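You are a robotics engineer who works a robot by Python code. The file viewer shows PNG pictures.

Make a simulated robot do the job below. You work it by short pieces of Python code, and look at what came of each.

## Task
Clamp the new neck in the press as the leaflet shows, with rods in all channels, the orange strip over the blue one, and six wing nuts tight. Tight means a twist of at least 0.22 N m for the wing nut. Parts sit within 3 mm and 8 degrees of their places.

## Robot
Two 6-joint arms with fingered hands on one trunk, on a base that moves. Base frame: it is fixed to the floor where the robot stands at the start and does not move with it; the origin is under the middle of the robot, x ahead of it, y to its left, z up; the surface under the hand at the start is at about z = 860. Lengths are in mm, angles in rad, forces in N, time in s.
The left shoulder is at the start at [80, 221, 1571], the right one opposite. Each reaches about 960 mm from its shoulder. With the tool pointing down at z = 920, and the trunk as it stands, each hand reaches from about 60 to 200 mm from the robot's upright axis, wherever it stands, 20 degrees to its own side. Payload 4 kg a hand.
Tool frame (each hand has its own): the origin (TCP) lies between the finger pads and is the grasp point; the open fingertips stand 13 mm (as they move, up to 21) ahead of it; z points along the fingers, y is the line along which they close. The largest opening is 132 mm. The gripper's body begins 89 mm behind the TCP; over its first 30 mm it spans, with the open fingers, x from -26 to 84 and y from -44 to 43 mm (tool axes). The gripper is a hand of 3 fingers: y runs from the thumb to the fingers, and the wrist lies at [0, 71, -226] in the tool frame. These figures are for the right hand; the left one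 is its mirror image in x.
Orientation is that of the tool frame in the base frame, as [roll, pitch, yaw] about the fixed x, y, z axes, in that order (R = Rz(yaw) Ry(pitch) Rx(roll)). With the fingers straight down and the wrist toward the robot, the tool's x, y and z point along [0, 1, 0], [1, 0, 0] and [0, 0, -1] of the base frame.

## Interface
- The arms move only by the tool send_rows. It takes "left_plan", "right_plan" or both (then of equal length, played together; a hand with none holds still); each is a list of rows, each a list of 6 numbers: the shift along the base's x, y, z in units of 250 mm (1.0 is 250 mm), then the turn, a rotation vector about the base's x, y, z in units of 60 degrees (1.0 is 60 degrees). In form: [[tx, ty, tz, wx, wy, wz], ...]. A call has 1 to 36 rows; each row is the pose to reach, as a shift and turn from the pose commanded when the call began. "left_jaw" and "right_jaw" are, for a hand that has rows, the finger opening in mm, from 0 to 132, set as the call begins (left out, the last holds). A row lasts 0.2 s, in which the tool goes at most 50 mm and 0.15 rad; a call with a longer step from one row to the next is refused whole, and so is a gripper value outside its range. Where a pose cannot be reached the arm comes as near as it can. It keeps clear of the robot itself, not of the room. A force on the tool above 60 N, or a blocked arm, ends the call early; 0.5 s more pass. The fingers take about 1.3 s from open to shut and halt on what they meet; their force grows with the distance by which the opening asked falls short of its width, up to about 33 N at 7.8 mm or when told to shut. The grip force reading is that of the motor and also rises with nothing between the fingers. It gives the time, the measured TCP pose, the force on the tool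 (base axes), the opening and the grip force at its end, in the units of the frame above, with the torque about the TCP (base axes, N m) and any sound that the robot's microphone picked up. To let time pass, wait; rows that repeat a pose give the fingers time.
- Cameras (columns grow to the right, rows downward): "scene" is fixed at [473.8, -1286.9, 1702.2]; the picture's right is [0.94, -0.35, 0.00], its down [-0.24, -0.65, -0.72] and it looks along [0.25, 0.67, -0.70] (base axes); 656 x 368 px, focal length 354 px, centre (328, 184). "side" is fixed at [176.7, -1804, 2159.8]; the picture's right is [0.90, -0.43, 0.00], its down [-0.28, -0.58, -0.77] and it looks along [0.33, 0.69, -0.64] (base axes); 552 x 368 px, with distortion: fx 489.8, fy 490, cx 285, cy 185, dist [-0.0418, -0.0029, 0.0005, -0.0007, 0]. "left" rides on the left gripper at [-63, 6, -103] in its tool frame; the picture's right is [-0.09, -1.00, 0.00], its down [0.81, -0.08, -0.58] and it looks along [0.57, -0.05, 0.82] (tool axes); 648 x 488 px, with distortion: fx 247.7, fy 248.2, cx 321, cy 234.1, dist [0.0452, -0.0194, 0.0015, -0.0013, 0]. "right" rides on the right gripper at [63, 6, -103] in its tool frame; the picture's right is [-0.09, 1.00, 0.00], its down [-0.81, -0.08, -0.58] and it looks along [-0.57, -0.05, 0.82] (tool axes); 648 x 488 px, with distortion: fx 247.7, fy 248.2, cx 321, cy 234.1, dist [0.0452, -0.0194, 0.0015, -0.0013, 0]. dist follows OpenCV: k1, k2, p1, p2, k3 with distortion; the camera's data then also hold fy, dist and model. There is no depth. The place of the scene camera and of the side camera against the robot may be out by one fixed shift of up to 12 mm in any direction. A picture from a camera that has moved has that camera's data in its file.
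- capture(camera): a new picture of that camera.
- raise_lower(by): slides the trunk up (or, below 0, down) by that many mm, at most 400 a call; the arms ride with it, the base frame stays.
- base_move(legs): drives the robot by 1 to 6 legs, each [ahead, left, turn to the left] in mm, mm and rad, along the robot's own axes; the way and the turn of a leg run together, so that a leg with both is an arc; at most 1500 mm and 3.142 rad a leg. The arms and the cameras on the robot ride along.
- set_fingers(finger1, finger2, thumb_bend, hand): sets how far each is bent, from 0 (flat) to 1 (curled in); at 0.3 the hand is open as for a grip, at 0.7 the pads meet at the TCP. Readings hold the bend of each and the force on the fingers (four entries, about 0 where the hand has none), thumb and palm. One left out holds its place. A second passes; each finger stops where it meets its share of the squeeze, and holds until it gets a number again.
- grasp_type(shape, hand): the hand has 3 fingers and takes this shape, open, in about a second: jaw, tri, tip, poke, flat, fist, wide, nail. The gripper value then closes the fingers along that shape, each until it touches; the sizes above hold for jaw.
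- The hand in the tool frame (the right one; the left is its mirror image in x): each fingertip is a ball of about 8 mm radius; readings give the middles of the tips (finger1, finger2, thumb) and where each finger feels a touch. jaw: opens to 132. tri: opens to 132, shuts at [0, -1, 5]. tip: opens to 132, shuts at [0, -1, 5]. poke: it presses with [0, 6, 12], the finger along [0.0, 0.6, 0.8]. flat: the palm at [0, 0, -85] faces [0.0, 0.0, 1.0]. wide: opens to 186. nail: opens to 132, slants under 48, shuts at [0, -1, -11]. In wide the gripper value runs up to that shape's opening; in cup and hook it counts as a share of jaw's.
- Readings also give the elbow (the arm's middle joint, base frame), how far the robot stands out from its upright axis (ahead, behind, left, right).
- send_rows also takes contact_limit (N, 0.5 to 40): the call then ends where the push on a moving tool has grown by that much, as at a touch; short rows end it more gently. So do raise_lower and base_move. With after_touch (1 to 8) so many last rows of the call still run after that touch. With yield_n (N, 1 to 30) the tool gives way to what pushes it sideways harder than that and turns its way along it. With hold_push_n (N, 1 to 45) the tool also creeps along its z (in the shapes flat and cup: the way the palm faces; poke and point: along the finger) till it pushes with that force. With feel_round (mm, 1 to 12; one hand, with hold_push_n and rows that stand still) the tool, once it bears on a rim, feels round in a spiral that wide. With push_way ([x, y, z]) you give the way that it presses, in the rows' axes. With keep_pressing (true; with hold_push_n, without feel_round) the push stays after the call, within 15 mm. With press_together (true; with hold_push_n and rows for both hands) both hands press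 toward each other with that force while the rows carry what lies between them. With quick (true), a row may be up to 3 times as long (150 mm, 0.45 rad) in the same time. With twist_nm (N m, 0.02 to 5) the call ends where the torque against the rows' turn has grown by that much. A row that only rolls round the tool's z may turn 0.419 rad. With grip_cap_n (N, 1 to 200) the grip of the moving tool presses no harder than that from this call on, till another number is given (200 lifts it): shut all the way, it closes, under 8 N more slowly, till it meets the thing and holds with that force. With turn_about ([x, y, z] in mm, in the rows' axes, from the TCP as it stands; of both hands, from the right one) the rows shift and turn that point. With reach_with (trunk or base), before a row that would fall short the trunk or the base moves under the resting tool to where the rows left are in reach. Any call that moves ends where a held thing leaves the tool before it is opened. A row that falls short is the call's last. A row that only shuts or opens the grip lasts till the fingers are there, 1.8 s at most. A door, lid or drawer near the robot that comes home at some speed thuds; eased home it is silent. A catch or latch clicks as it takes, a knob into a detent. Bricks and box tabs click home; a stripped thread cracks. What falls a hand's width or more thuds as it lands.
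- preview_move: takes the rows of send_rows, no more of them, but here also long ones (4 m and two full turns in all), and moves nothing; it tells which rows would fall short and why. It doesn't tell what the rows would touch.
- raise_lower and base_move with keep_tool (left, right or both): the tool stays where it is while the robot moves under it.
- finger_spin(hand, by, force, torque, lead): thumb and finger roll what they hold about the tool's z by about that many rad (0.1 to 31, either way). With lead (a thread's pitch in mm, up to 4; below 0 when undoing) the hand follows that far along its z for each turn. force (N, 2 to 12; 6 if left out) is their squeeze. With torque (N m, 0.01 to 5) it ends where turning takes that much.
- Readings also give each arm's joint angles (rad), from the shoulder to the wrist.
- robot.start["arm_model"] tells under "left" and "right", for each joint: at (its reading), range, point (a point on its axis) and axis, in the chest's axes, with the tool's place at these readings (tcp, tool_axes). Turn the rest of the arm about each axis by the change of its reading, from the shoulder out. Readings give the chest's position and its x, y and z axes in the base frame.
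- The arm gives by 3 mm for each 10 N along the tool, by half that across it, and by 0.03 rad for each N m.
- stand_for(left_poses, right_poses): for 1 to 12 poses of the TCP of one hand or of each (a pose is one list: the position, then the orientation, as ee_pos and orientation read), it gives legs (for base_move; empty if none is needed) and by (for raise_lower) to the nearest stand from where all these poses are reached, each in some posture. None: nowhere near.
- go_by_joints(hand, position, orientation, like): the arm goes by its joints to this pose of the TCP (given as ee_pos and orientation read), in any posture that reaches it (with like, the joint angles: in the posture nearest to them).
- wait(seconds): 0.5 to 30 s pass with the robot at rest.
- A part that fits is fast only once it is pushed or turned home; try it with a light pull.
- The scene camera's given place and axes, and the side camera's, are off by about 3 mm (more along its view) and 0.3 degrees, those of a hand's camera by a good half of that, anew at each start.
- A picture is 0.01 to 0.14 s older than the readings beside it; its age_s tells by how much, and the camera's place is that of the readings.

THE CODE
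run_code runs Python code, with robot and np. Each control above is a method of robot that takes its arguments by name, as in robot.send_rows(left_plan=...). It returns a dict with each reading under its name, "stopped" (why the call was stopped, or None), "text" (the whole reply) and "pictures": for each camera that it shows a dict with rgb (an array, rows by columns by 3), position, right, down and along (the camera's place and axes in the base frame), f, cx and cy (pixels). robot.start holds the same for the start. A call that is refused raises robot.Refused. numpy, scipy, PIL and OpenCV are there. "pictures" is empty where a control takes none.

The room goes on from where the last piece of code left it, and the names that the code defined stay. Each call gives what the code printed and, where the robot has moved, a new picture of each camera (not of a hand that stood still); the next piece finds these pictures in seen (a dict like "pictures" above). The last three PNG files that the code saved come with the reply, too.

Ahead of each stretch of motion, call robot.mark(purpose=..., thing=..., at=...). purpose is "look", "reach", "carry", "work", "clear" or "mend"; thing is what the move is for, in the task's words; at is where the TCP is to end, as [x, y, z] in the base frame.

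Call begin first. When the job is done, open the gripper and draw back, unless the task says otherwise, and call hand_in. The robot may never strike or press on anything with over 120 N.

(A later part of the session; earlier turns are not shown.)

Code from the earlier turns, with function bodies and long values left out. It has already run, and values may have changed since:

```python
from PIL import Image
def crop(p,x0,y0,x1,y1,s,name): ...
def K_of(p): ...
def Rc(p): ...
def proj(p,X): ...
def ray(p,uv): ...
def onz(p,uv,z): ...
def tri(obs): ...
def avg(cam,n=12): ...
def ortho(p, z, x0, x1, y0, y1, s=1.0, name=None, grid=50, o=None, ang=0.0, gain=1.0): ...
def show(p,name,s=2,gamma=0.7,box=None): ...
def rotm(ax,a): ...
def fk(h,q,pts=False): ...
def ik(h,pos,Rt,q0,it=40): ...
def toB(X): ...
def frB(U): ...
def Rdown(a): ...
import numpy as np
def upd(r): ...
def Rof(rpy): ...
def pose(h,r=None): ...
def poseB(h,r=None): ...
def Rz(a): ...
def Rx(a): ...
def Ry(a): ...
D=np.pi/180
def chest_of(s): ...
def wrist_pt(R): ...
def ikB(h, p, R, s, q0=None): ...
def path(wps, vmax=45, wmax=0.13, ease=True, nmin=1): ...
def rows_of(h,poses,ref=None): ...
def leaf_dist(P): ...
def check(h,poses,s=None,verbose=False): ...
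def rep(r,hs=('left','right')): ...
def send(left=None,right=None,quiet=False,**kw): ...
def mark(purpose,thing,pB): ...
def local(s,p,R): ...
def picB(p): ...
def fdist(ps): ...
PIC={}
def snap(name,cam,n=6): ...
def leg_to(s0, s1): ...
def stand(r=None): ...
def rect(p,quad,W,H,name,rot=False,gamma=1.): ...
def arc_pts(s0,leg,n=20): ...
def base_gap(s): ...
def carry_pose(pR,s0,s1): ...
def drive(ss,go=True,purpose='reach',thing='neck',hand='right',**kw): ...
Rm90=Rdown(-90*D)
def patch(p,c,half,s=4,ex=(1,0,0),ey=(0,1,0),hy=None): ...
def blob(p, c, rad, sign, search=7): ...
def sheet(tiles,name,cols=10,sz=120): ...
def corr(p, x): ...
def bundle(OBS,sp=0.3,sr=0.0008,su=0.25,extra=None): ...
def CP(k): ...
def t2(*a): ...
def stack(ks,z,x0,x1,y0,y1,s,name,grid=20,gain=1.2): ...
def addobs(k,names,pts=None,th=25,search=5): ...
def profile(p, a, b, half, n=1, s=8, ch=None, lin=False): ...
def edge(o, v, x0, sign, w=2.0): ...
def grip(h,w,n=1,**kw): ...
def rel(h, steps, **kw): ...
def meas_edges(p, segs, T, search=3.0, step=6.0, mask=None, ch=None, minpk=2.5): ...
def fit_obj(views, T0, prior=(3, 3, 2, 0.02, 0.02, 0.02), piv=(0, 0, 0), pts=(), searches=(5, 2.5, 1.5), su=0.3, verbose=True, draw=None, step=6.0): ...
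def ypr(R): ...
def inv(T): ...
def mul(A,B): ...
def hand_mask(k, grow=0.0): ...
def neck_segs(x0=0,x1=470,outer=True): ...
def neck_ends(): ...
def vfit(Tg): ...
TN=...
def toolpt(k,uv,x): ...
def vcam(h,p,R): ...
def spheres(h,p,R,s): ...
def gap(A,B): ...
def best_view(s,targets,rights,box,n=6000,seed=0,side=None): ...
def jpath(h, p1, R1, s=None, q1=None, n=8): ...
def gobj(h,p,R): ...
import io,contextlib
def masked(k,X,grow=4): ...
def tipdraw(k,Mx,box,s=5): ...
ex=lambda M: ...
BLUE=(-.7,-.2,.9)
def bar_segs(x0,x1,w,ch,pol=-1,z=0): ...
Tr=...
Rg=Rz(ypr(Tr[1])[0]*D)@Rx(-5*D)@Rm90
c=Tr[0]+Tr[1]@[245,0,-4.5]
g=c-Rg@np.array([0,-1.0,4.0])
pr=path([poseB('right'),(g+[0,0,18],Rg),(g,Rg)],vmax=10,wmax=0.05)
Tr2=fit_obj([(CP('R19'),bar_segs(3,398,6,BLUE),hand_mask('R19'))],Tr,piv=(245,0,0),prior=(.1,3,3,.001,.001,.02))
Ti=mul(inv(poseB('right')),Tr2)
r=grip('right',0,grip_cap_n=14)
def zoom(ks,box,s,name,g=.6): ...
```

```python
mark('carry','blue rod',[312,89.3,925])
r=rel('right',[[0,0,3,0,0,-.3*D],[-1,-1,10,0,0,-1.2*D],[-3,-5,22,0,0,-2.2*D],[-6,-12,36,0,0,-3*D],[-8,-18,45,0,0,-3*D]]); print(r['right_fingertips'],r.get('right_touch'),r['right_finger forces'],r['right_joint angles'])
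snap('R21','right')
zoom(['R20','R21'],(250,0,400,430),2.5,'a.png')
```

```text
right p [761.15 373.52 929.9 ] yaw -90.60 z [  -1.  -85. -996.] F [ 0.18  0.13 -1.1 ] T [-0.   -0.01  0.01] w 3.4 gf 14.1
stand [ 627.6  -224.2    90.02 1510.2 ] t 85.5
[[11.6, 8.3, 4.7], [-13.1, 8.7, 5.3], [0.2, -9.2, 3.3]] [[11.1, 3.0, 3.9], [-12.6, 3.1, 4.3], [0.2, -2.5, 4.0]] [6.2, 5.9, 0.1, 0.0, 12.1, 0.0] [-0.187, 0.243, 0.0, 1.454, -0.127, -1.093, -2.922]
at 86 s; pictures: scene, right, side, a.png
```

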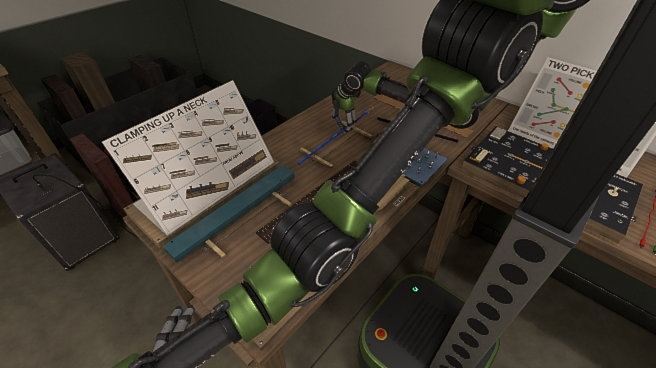

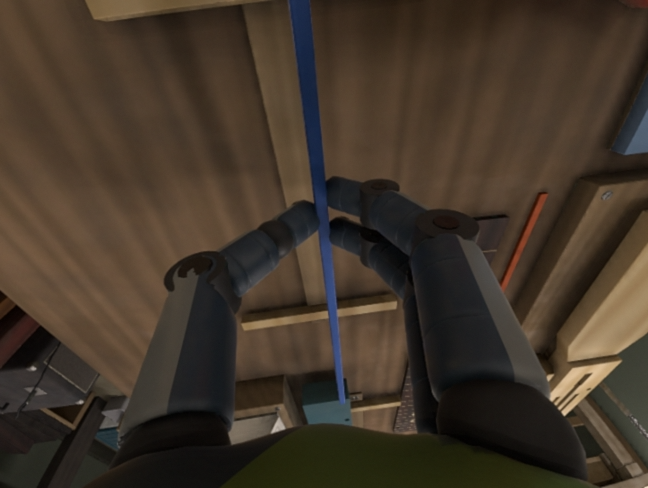

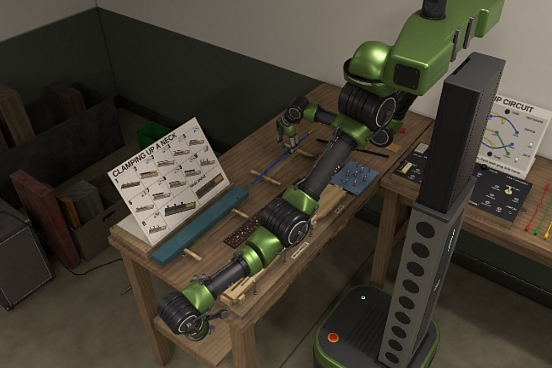

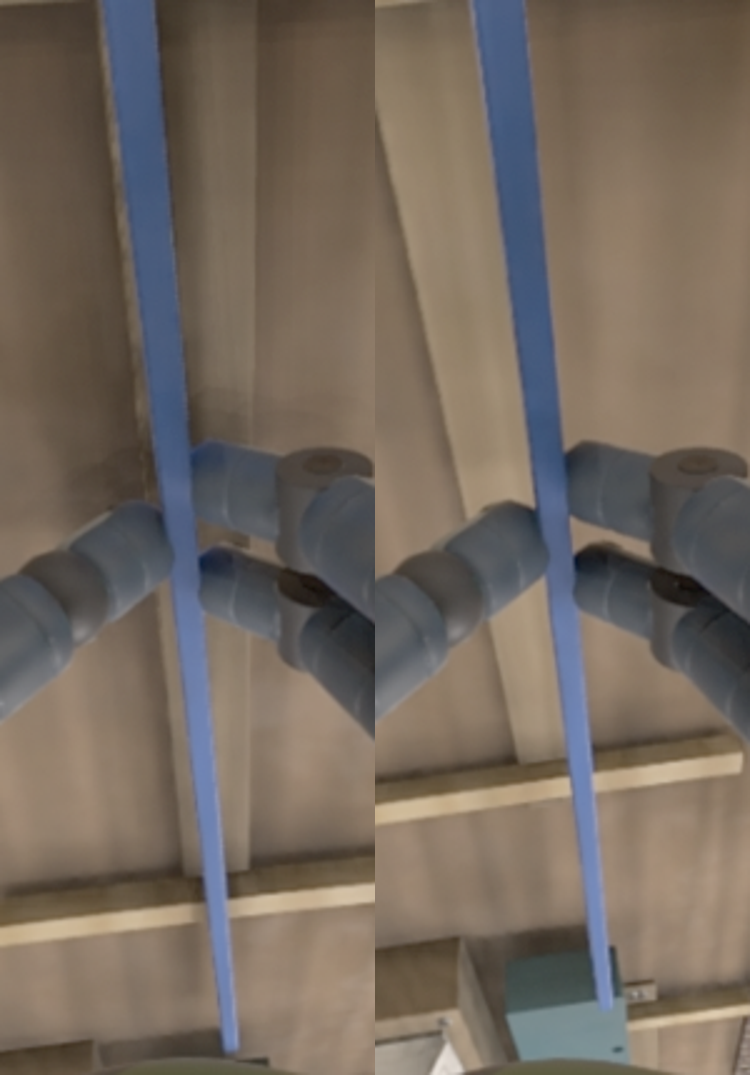

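```python
def rod_segs(L,w,ch,x1=None,pol=-1):
    return bar_segs(3,(x1 or L)-2,w,ch,pol)+[([0,-w/2+1,0],[0,w/2-1,0],[-1,0,0],pol,ch)]
def fit_rod(k,Tin,segs,xg,h,searches=(5,2.5,1.5),draw=None,prior=(.3,2,.5,.002,.1,.03)):
    G=poseB('right',PIC[k]['st'])
    T=fit_obj([(CP(k),segs,hand_mask(k))],mul(G,Tin),piv=(xg,0,-h/2),prior=prior,searches=searches,draw=draw); return T,mul(inv(G),T)
TS=rod_segs(429,6,BLUE,398)
T20,Tin=fit_rod('R20',Ti,TS,245,9,prior=(3,2,.2,.002,.002,.03)); print('in hand',Tin[0]+Tin[1]@[245,0,-4.5],ypr(Tin[1])); Tin0=Tin
def pitched(Tin,a,xg,h): 
    R=Tin[1]@Ry(a); pv=np.array([xg,0,-h/2]); return Tin[0]+Tin[1]@pv-R@pv,R
T21,Tin=fit_rod('R21',pitched(Tin0,-3.7*D,245,9),TS,245,9); print('in hand',Tin[0]+Tin[1]@[245,0,-4.5],ypr(Tin[1]),T21[0])
TN=fit_obj([(CP('R13'),neck_segs()+neck_ends(),hand_mask('R13'))],(TN[0],Rz(.1*D)),piv=(338,0,0),prior=(5,5,1,.001,.001,.02)); print('heel',TN[0],ypr(TN[1]))
Tt=mul(TN,(np.array([22.,0,24.]),Ry(-3.2*D))); G=mul(Tt,inv(Tin)); print(G[0],ypr(G[1]))
p,R=poseB('right')
pr=path([(p,R),(np.array([700,300,1000.]),G[1]),(np.array([420,125,1025.]),G[1]),(np.array([G[0][0]+3,G[0][1],1000]),G[1]),G],vmax=40); check('right',pr)
Lf=spheres('left',*poseB('left'),stand()); print('gap to left arm',min(gap(Lf,spheres('right',a,b,stand())) for a,b in pr))
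print([np.round(mul(x,Tin)[0]).tolist() for x in pr])
```

```text
seg res px 0:-0.14(59) 1:-0.14(54) | mad 0.14
  dx [-0.02 -1.05  0.05] drot deg [-0.   -0.01 -0.32]
in hand [-0.11 -0.05  4.63] [   0.41    0.04 -175.21]
  seg res px 0:-0.02(56) 1:-0.05(51) 2:-0.01(1) | mad 0.08
  dx [-0.   -0.51  0.07] drot deg [-0.    0.09  0.46]
in hand [-0.12  0.46  4.61] [   0.26    3.67 -175.23] [516.25 374.99 914.11]
  seg res px 0:0.23(50) 1:0.10(50) 2:0.37(41) 3:-0.04(41) 4:-0.09(41) 5:0.26(41) 6:-0.11(57) 7:-0.03(56) 8:-0.15(5) 9:0.02(1) 10:-0.14(1) 11:-0.04(1) 12:-0.21(1) 13:-0.02(1) | mad 0.14
  dx [ 0.45  1.18 -0.42] drot deg [ 0.    0.01 -0.02]
heel [ 47.21  89.91 910.68] [0.08 0.01 0.  ]
[314.24  91.13 948.36] [  0.04   0.49 175.24]
right 17 rows: joint margin 0.09, stretch left 68, leaflet gap 213, arm lowest z 1071, max dq 0.17
gap to left arm 112.42673958840302
[[509.0, 364.0, 927.0], [494.0, 344.0, 950.0], [474.0, 319.0, 975.0], [447.0, 292.0, 988.0], [417.0, 266.0, 994.0], [386.0, 243.0, 999.0], [353.0, 220.0, 1003.0], [320.0, 199.0, 1006.0], [286.0, 179.0, 1008.0], [251.0, 160.0, 1010.0], [216.0, 142.0, 1011.0], [180.0, 126.0, 1011.0], [143.0, 112.0, 1009.0], [105.0, 99.0, 1003.0], [72.0, 90.0, 986.0], [69.0, 90.0, 953.0], [69.0, 90.0, 935.0]]
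at 86 s; pictures: none, as the robot has not moved
```

```python
r=send(right=pr)
def neck_fit(k,T=None,center=True,draw=None,x0=0,x1=470,skip=()):
    sg=neck_segs(x0,x1)+neck_ends(); sg=[g for i,g in enumerate(sg) if i not in skip]
    with contextlib.redirect_stdout(io.StringIO()) as f:
        T=fit_obj([(CP(k),sg,hand_mask(k,1))],T or TN,piv=(265,0,0),prior=(3,3,2,.006,.006,.01),searches=(4,2,1.5),draw=draw)
    print(f.getvalue().split('\n')[0]); return T
def relrep(TNk,Tr,L,xg,h):
    Q=mul(inv(TNk),Tr); o=[Q[0]+Q[1]@[x,0,-h] for x in (0,xg,L)]
    print('rod bottom in neck frame: left',o[0],'grip',o[1],'right',o[2],'ypr',ypr(Q[1])); return Q
snap('R22','right',10);snap('L22','left',10)
T22,Tin=fit_rod('R22',Tin,TS,245,9,draw='a.png'); N22=neck_fit('R22',skip=(0,1,9),draw='b.png'); print(N22[0],ypr(N22[1])); Q=relrep(N22,T22,429,245,9)
show(PIC['L22'],'c.png',6,0.8,(270,0,450,160))
```

```text
right p [313.35  92.17 946.8 ] yaw -89.89 z [  -5.  -84. -996.] F [-0.04  0.14 -1.1 ] T [-0.03 -0.06 -0.02] w 3.2 gf 13.9
stand [ 626.05 -225.19   90.02 1511.1 ] t 90.2
  seg res px 0:-0.03(58) 1:-0.03(52) 2:0.14(1) | mad 0.10
  dx [ 0.01  1.26 -0.01] drot deg [-0.    0.21 -0.86]
  seg res px 0:0.18(51) 1:-0.33(52) 2:-0.54(43) 3:-0.19(43) 4:-0.15(56) 5:0.04(45) 6:0.00(7) 7:0.00(1) 8:-0.18(1) | mad 0.18
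[ 46.92  89.41 911.19] [0.11 0.16 0.17]
rod bottom in neck frame: left [21.92  6.28 12.97] grip [266.48   2.76  27.28] right [450.15   0.12  38.03] ypr [-0.82 -3.35 -0.14]
at 90 s; pictures: scene, right, side, a.png, b.png, c.png
```

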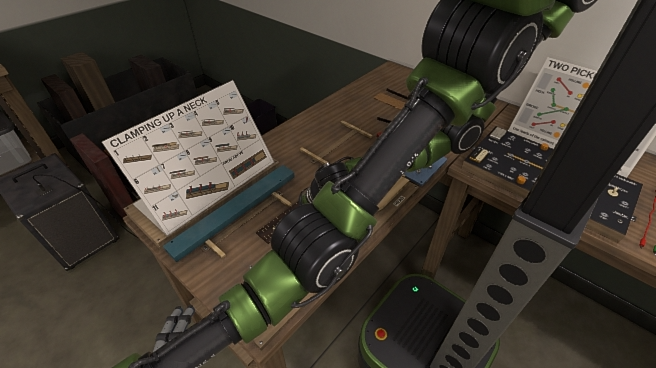

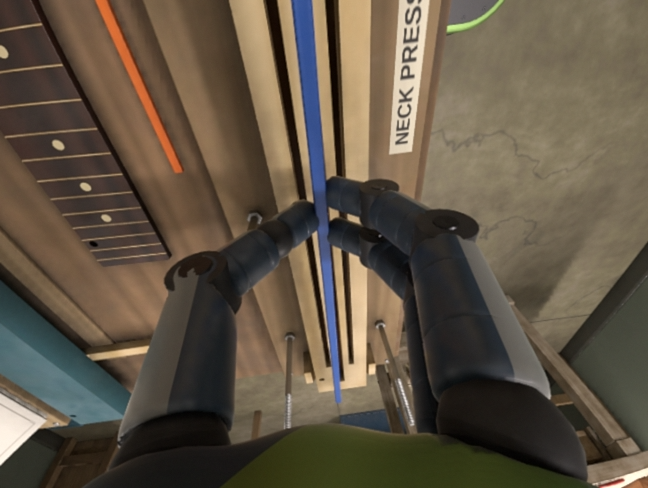

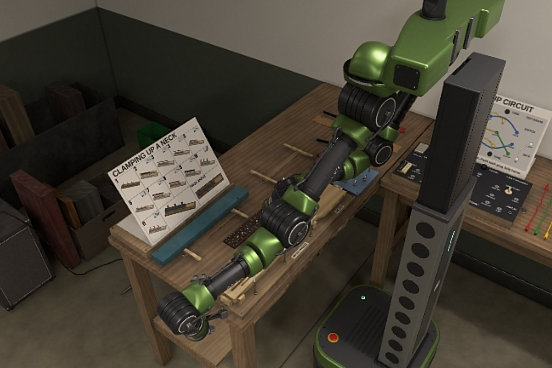

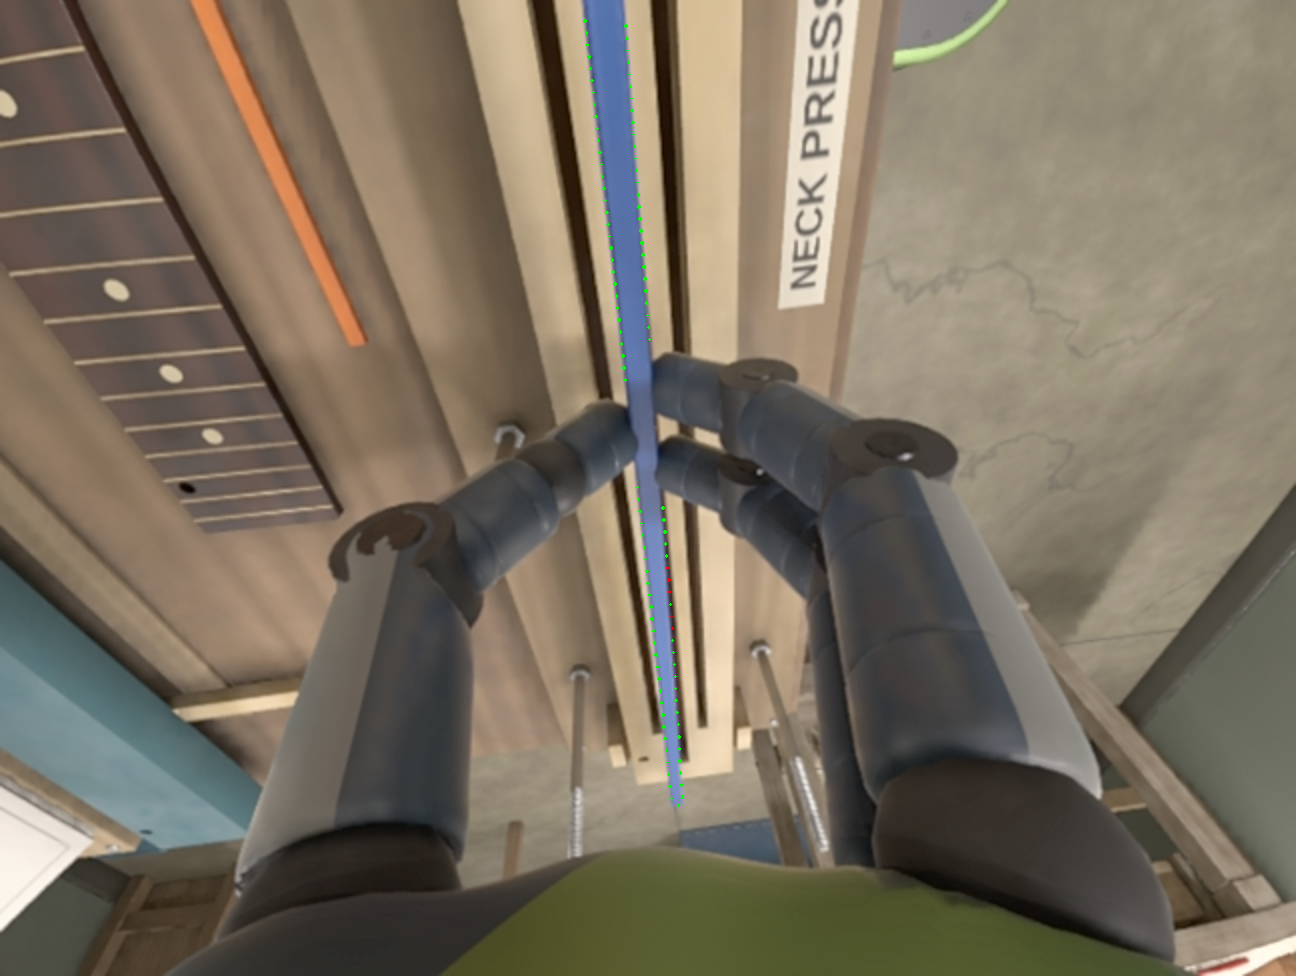

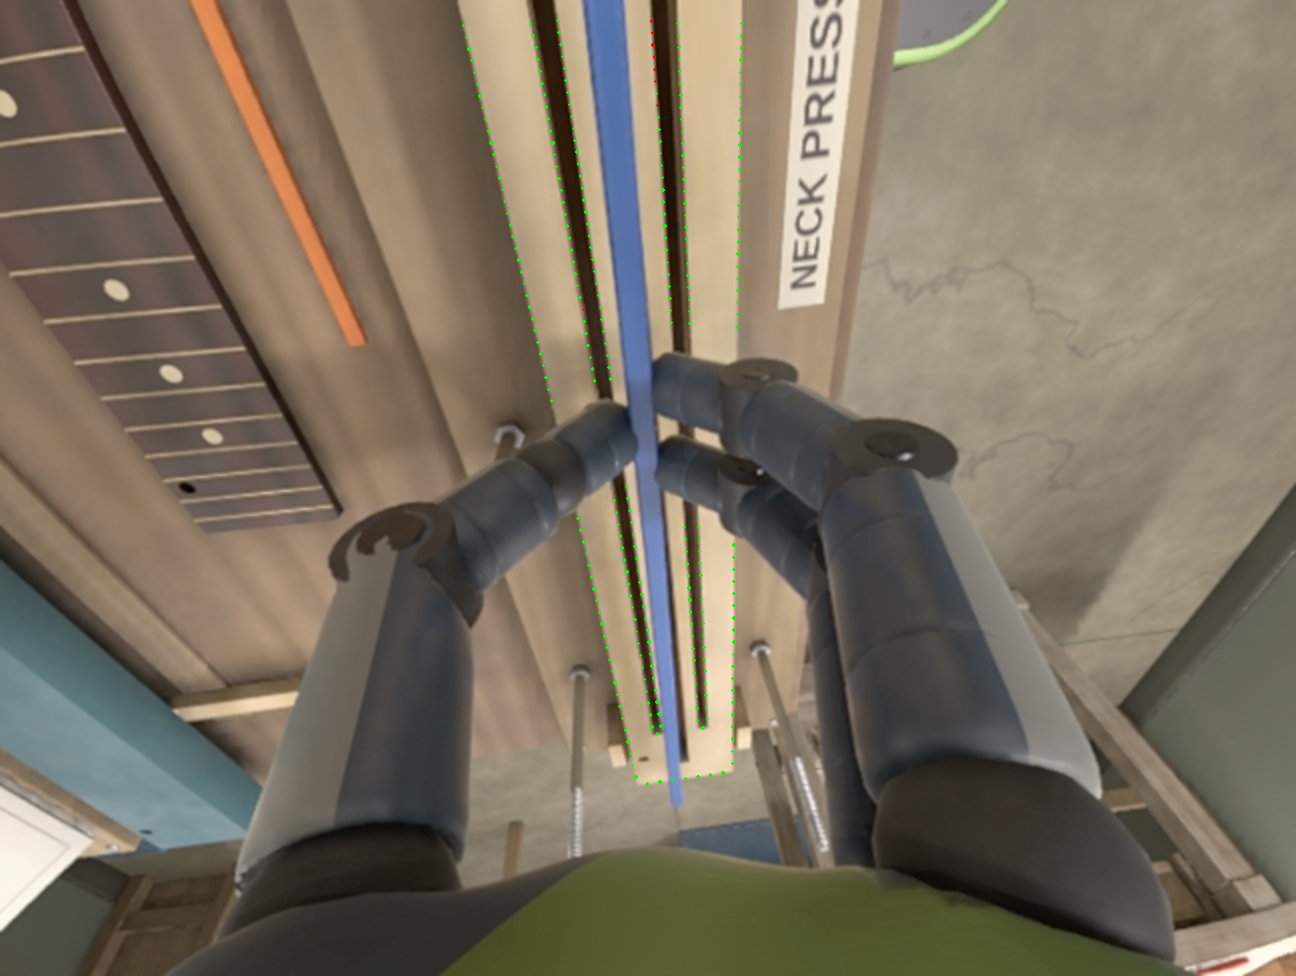

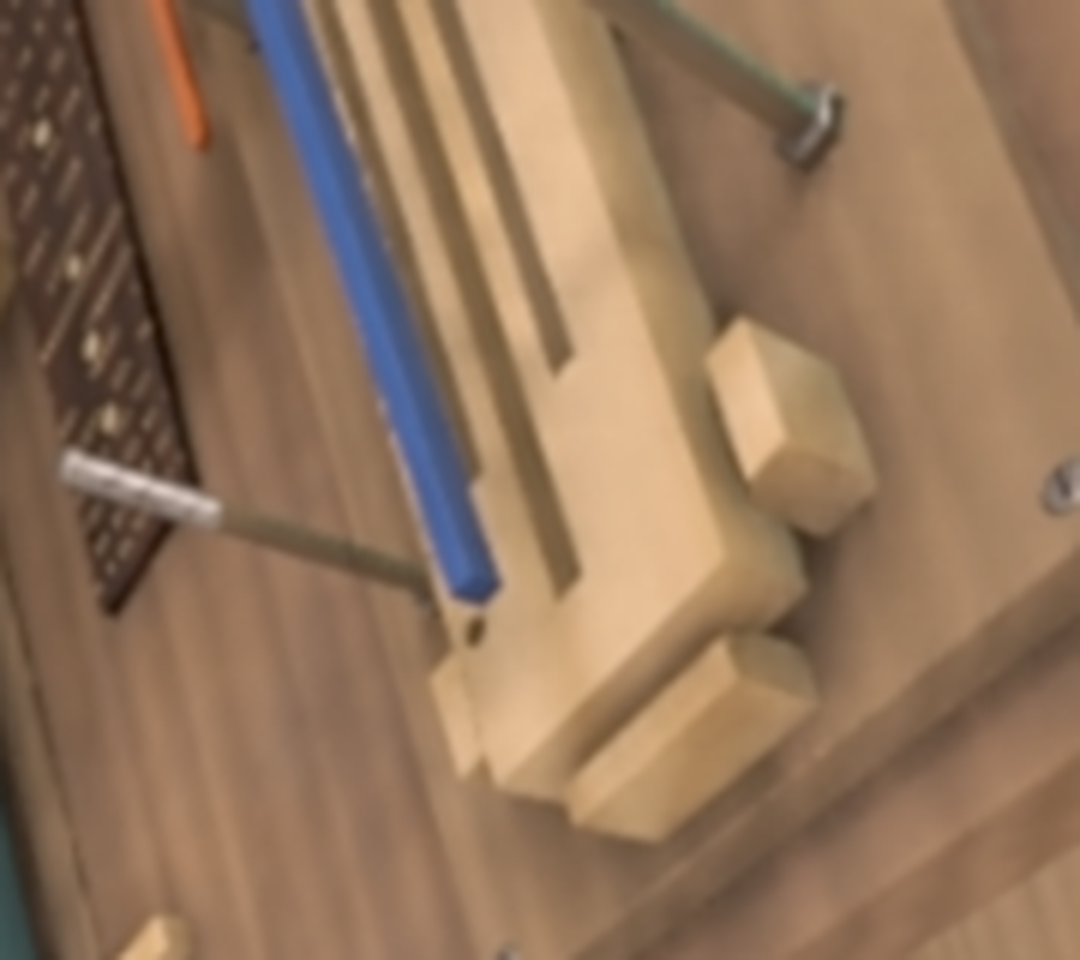

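```python
def cam_in(p,T):
    # picture with its camera expressed in the frame T
    d=dict(p); d['position']=T[1].T@(p['position']-T[0])
    for k in ('right','down','along'): d[k]=T[1].T@np.array(p[k])
    return d
def left_cam(k,skip=(),draw=None):
    sg=neck_segs(0,200)+neck_ends()[:4]+[([0,-27,-22],[0,-21,-22],[0,0,-1],0)]
    sg=[g for i,g in enumerate(sg) if i not in skip]
    with contextlib.redirect_stdout(io.StringIO()) as f:
        T=fit_obj([(CP(k),sg,hand_mask(k,3))],TN,piv=(50,0,0),prior=(3,3,1.5,.004,.004,.004),searches=(3,1.5,1.2),draw=draw,step=4)
    print(f.getvalue().split('\n')[0]); return cam_in(CP(k),T),T
def rod_left_segs(w,h,ch,x1=150):
    return [([3,w/2,0],[x1,w/2,0],[0,1,0],-1,ch),([3,-w/2,-h],[x1,-w/2,-h],[0,0,-1],-1,ch),([0,-w/2+.8,-h],[0,w/2-.8,-h],[0,0,-1],-1,ch),([0,w/2,-1],[0,w/2,-h+1],[0,1,0],-1,ch)]
def look_rod(i,Tin,L,w,h,xg,ch,x1=None,skipR=(0,1,9),skipL=(),left=True,draw=None):
    kr,kl='R%d'%i,'L%d'%i
    if kr not in PIC: snap(kr,'right',10); snap(kl,'left',10)
    sg=rod_segs(L,w,ch,x1); Nk=neck_fit(kr,skip=skipR); G=mul(inv(Nk),poseB('right',PIC[kr]['st']))
    V=[(cam_in(CP(kr),Nk),sg,hand_mask(kr))]
    Q=fit_obj(V,mul(G,Tin),piv=(xg,0,-h/2),prior=(.3,2,.5,.002,.1,.03),searches=(4,2,1.5),draw=None if left else draw); relrep((np.zeros(3),np.eye(3)),Q,L,xg,h)
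    if left:
        pl_,_=left_cam(kl,skipL)
        Q=fit_obj(V+[(pl_,rod_left_segs(w,h,ch),hand_mask(kl,3))],Q,piv=(xg,0,-h/2),prior=(3,2,1,.002,.1,.03),searches=(2.5,1.5),draw=draw); relrep((np.zeros(3),np.eye(3)),Q,L,xg,h)
    return Q,mul(inv(G),Q),G
r=rel('right',[np.array([0,-2.76,-9,0,0,.82*D])*k for k in (.3,.7,1,1)])
Q,Tin,G=look_rod(23,Tin,429,6,9,245,BLUE,398,skipL=(2,3,6,10))
zoom(['R23'],(270,0,390,430),2.5,'a.png'); show(PIC['L23'],'c.png',5,0.8,(300,20,430,150))
```

```text
right p [313.56  90.02 938.8 ] yaw -89.65 z [  -8.  -79. -997.] F [-0.85  0.11 -0.8 ] T [-0.02  0.    0.  ] w 3.2 gf 13.2
stand [ 626.14 -225.23   90.02 1511.1 ] t 91.2
  seg res px 0:-0.42(53) 1:-0.49(53) 2:-0.43(44) 3:-0.33(45) 4:-0.04(58) 5:0.04(47) 6:0.01(7) 7:-0.05(1) 8:-0.16(1) | mad 0.22
  seg res px 0:-0.05(56) 1:-0.08(51) 2:-0.21(1) | mad 0.13
  dx [-0.01 -0.44  0.28] drot deg [-0.   -0.32  0.21]
rod bottom in neck frame: left [22.24  1.69  5.39] grip [266.81   0.01  19.88] right [450.48  -1.25  30.77] ypr [-0.39 -3.39  0.23]
  seg res px 0:0.14(20) 1:0.06(22) 2:-0.30(14) 3:-0.03(13) 4:-0.09(22) 5:0.02(12) 6:-0.12(1) 7:-0.20(1) 8:0.27(1) | mad 0.09
  seg res px 0:-0.02(56) 1:-0.04(51) 2:-0.49(1) | mad 0.12
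  seg res px 0:0.25(15) 1:1.43(11) 2:0.42(1) 3:-0.13(1) | mad 0.33
  dx [0.25 0.01 0.55] drot deg [ 0.   -0.17  0.01]
rod bottom in neck frame: left [22.51  1.67  5.21] grip [267.04   0.02  20.44] right [450.68  -1.22  31.88] ypr [-0.39 -3.56  0.23]
at 91 s; pictures: scene, right, side, a.png, c.png
```

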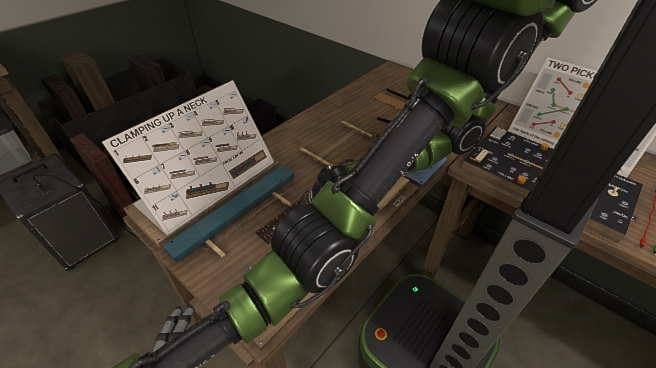

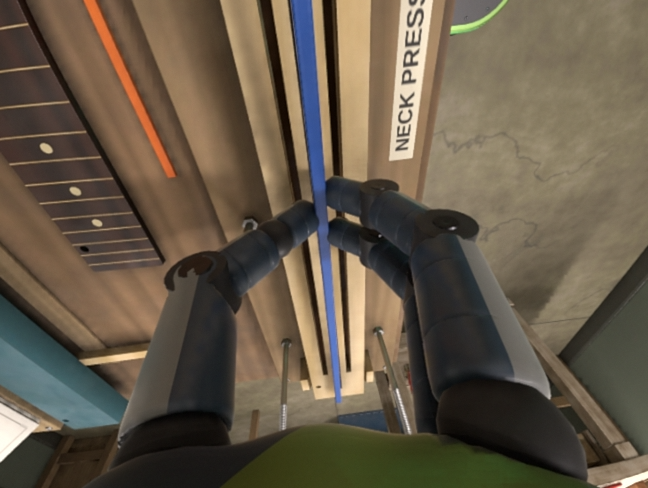

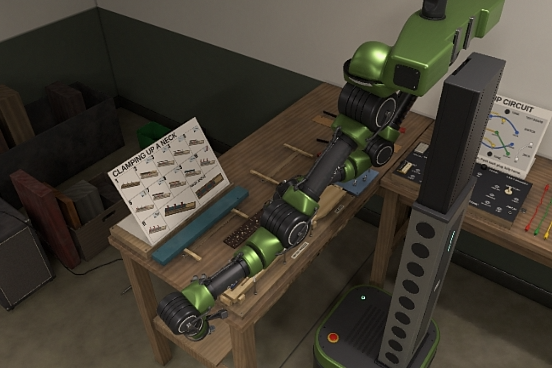

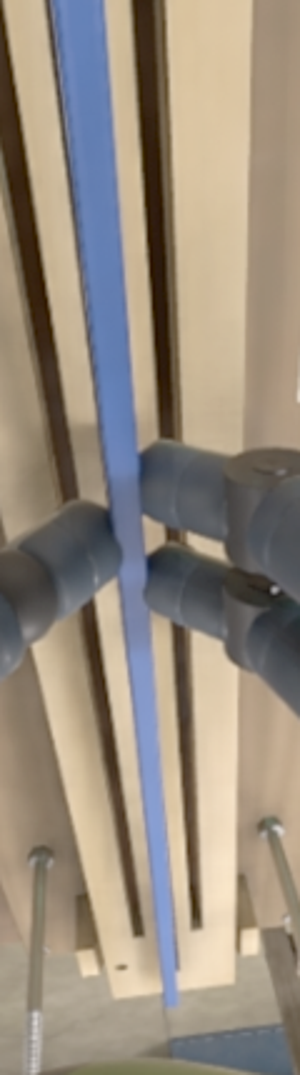

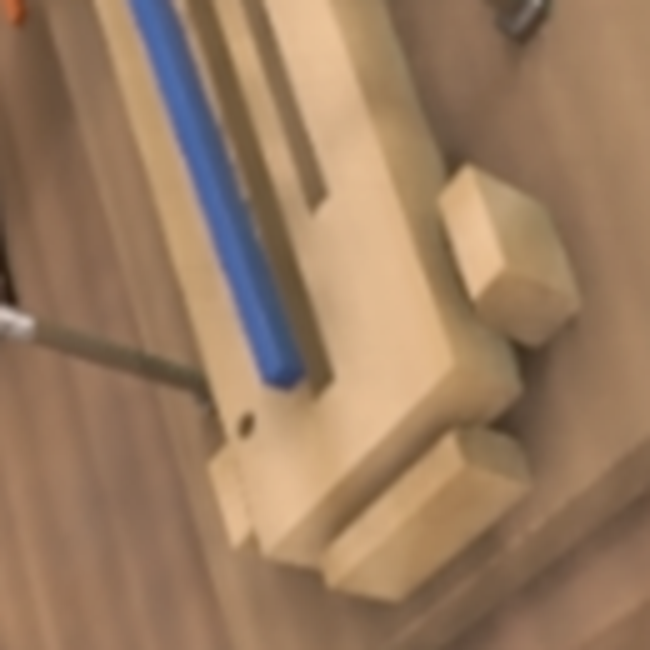

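```python
r=rel('right',[np.array([0,0,-5.3,0,0,.39*D])*k for k in (.5,1,1)])
Tin=(Tin[0],Tin[1])
Q,Tin,G=look_rod(24,Tin,429,6,7,245,BLUE,398,skipL=(0,6,10))
zoom(['R23','R24'],(270,0,390,430),2.5,'a.png'); show(PIC['L24'],'c.png',5,0.8,(300,20,430,150))
```

```text
right p [312.75  89.77 933.5 ] yaw -89.02 z [  -5.  -80. -997.] F [-0.56 -0.84 -0.5 ] T [0.05 0.01 0.02] w 3.2 gf 14.2
stand [ 626.05 -225.19   90.02 1511.1 ] t 91.9
  seg res px 0:-0.56(54) 1:-0.57(54) 2:-0.47(46) 3:-0.35(45) 4:-0.02(58) 5:0.03(47) 6:0.03(7) 7:-0.16(1) 8:-0.02(1) | mad 0.24
  seg res px 0:-0.09(58) 1:-0.08(52) 2:-0.06(1) | mad 0.10
  dx [-0.    0.41  0.2 ] drot deg [-0.   -0.13 -0.1 ]
rod bottom in neck frame: left [21.38 -0.55  1.11] grip [265.86  -0.32  17.05] right [449.47  -0.14  29.02] ypr [ 0.05 -3.73  0.2 ]
  seg res px 0:-0.11(22) 1:-0.00(19) 2:0.72(18) 3:-0.16(14) 4:-0.14(13) 5:-0.11(22) 6:0.03(12) 7:-0.18(1) 8:-0.45(1) 9:0.33(1) | mad 0.12
  seg res px 0:-0.07(58) 1:-0.05(52) 2:-0.58(1) | mad 0.08
  seg res px 0:0.03(15) 1:0.13(15) 2:-0.18(1) 3:0.72(1) | mad 0.18
  dx [-0.24  0.01  0.34] drot deg [-0.   -0.21  0.01]
rod bottom in neck frame: left [21.19 -0.59  0.53] grip [265.61  -0.31  17.38] right [449.18  -0.1   30.03] ypr [ 0.07 -3.94  0.19]
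at 92 s; pictures: scene, right, side, a.png, c.png
```

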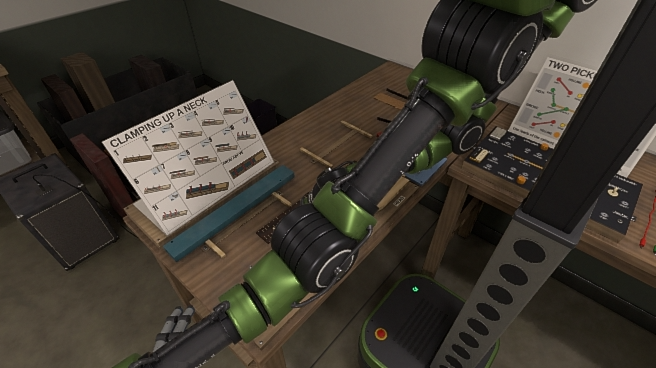

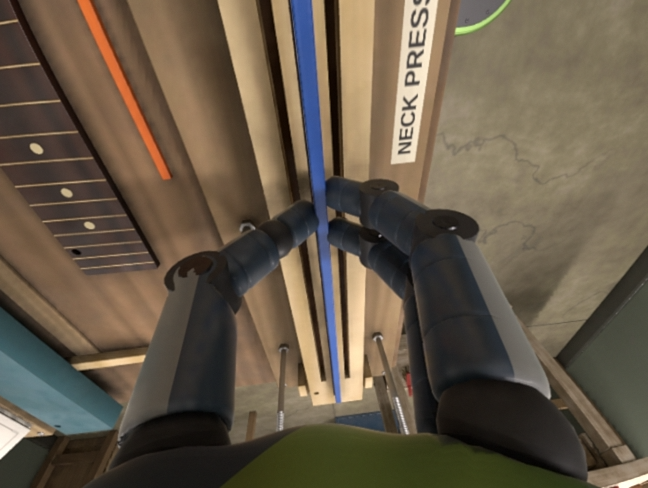

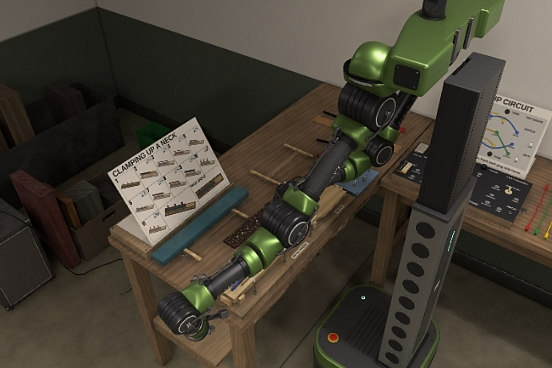

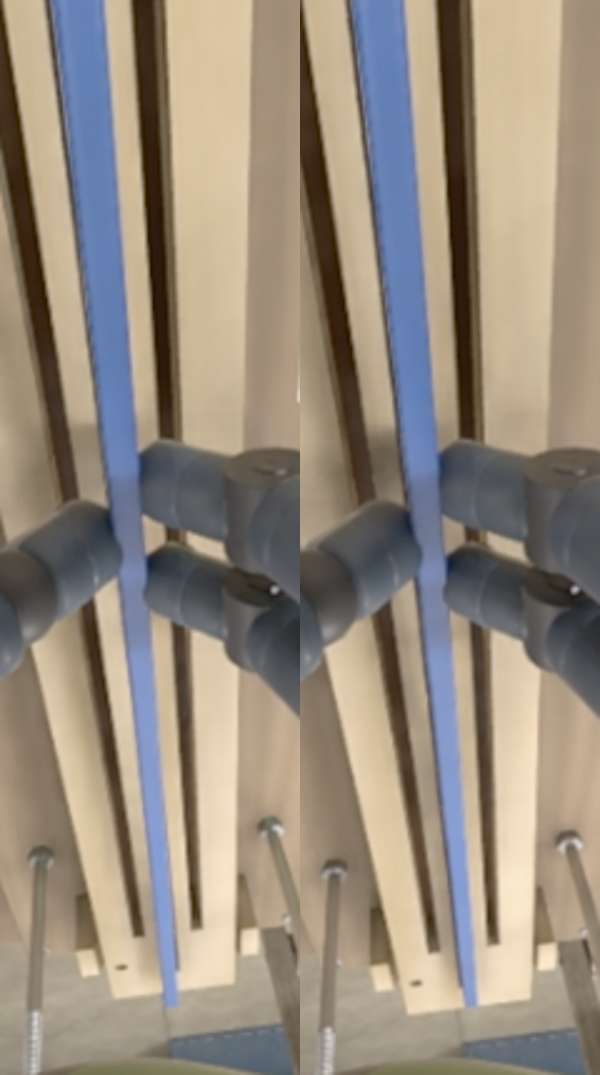

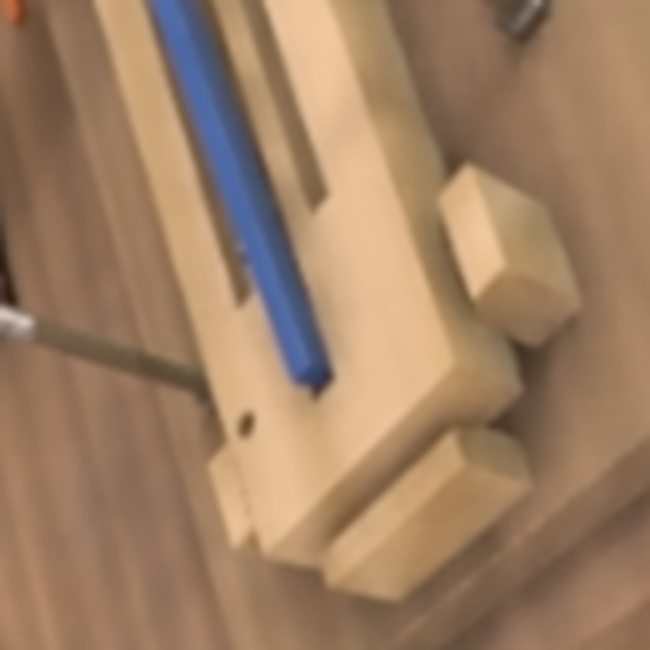

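```python
r=rel('right',[[.3,.4,-.5],[.3,.5,-2],[.3,.55,-3.5],[.3,.55,-4.5]],contact_limit=4)
Q,Tin,G=look_rod(25,Tin,429,6,7,245,BLUE,398,left=False)
zoom(['R24','R25'],(270,0,390,430),2.5,'a.png'); zoom(['L24','L25'],(300,20,430,150),5,'c.png',.8)
```

```text
right p [314.58  89.81 929.4 ] yaw -89.14 z [  -5.  -80. -997.] F [ 0.08 -0.27 -1.3 ] T [ 0.01  0.02 -0.01] w 2.7 gf 13.8
stand [ 626.05 -225.19   90.02 1511.1 ] t 93.3
  seg res px 0:-0.49(54) 1:-0.59(54) 2:-0.42(47) 3:-0.45(46) 4:-0.02(58) 5:0.04(48) 6:-0.01(7) 7:0.00(1) 8:0.06(1) | mad 0.24
  seg res px 0:0.06(57) 1:0.07(51) 2:0.16(1) | mad 0.08
  dx [ 0.01 -0.69 -0.23] drot deg [ 0.   -0.23 -0.02]
rod bottom in neck frame: left [22.45 -0.13 -4.93] grip [266.81   0.07  12.78] right [450.33   0.21  26.09] ypr [ 0.05 -4.15  0.21]
at 93 s; pictures: scene, right, side, a.png, c.png
```

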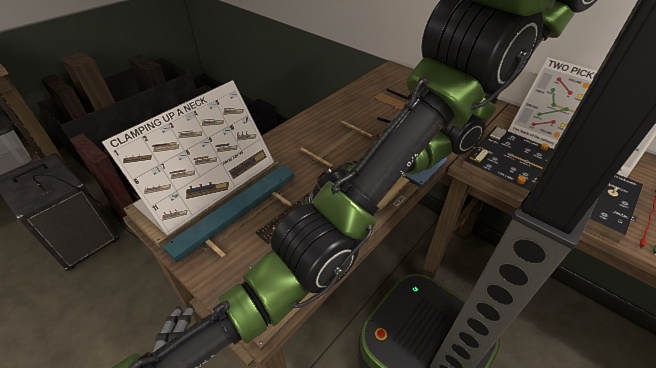

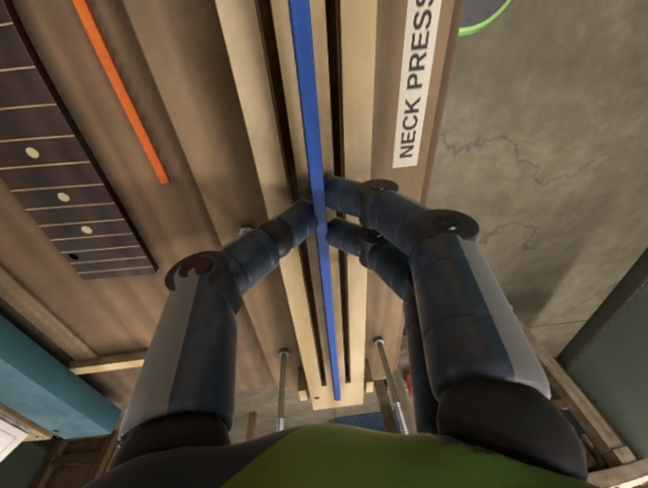

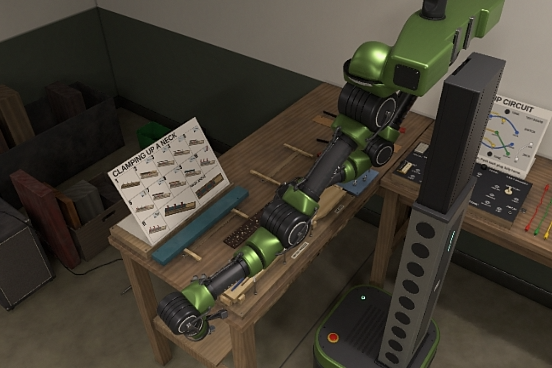

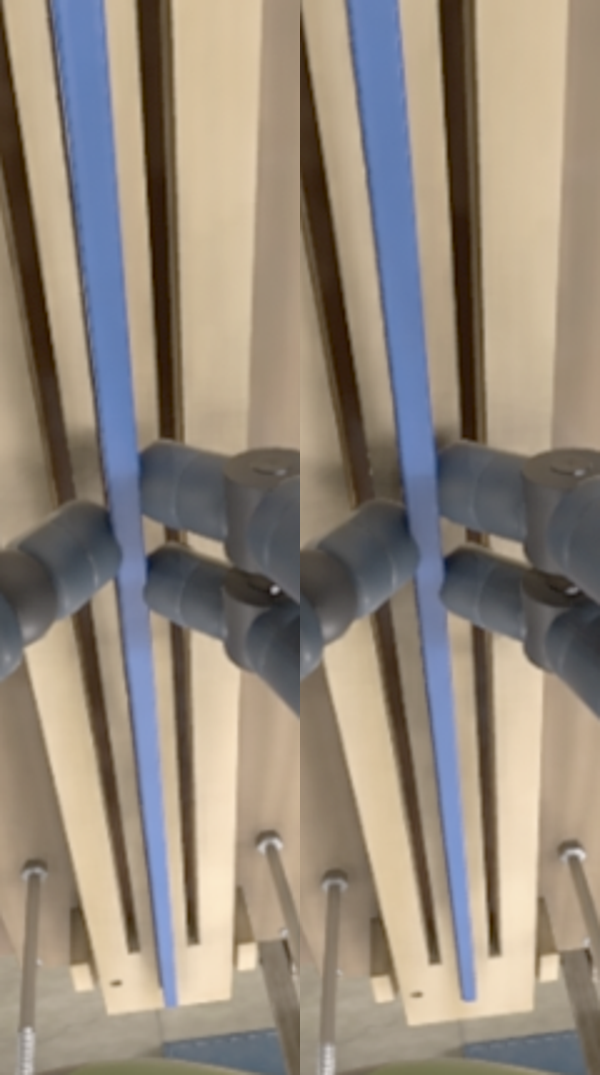

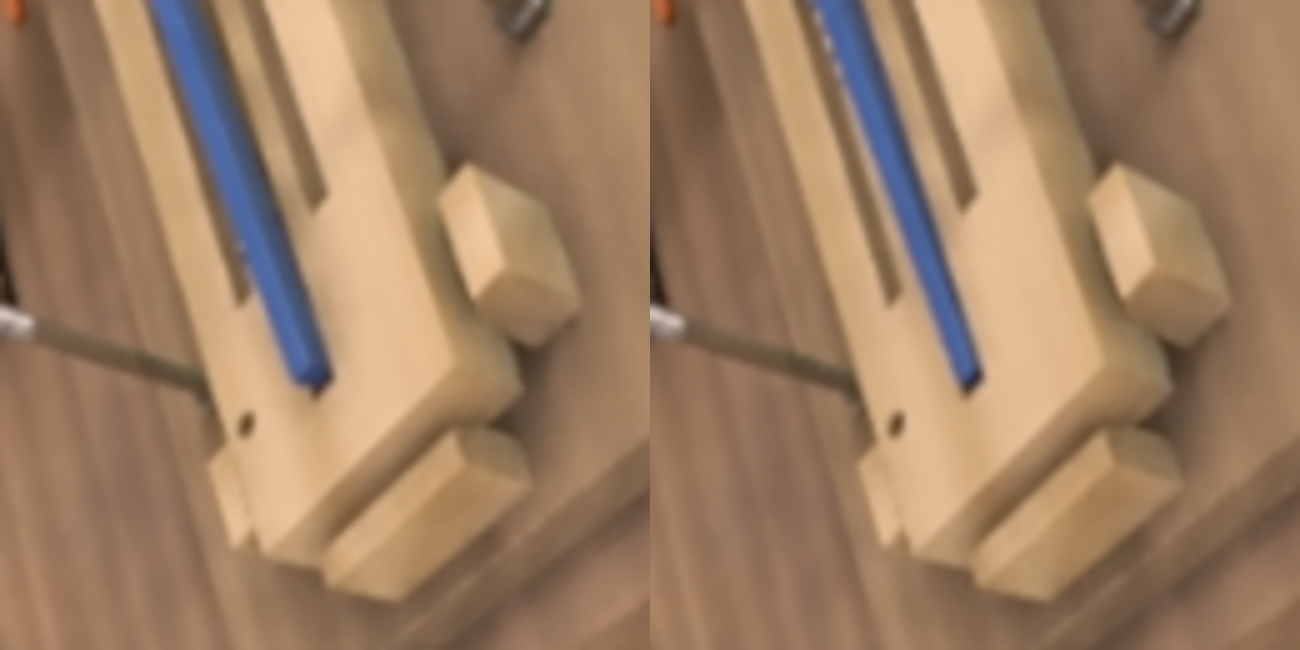

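```python
r=rel('right',[[-.5,0,-1.5,0,.2*D,0],[-1,0,-3.2,0,.4*D,0],[-1.3,0,-4.8,0,.6*D,0],[-1.3,0,-6,0,.7*D,0],[-1.3,0,-7,0,.7*D,0]],contact_limit=3); print(r.get('right_touch'),r['right_finger forces'])
Q,Tin,G=look_rod(26,Tin,429,6,7,245,BLUE,398,left=False)
zoom(['R25','R26'],(270,0,390,430),2.5,'a.png'); zoom(['L25','L26'],(300,20,430,150),5,'c.png',.8)
```

```text
STOPPED: stopped in row 5 (right hand): the force on the tool changed by as much as was asked; the commanded pose now lies on the row's line, as far along as the tool got
right p [313.48  90.29 923.8 ] yaw -88.97 z [ -16.  -79. -997.] F [ 0.05  0.31 -0.1 ] T [ 0.01 -0.05 -0.02] w 3.4 gf 14.3
stand [ 626.05 -225.19   90.02 1511.1 ] t 94.8
[[11.7, 2.2, 4.2], [-10.6, 1.2, 3.6], [0.8, -3.6, 4.7]] [6.6, 6.9, 0.0, 0.0, 14.5, 0.1]
  seg res px 0:-0.48(55) 1:-0.58(54) 2:-0.58(47) 3:-0.37(46) 4:-0.03(58) 5:0.02(48) 6:0.01(7) 7:-0.02(1) 8:-0.14(1) | mad 0.21
  seg res px 0:-0.03(57) 1:-0.07(52) 2:0.05(1) | mad 0.07
  dx [0.   0.6  0.05] drot deg [-0.    0.36 -0.17]
rod bottom in neck frame: left [22.05  0.35 -6.35] grip [266.68   0.7    7.08] right [450.4    0.96  17.16] ypr [ 0.08 -3.14  0.28]
at 95 s; pictures: scene, right, side, a.png, c.png
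```

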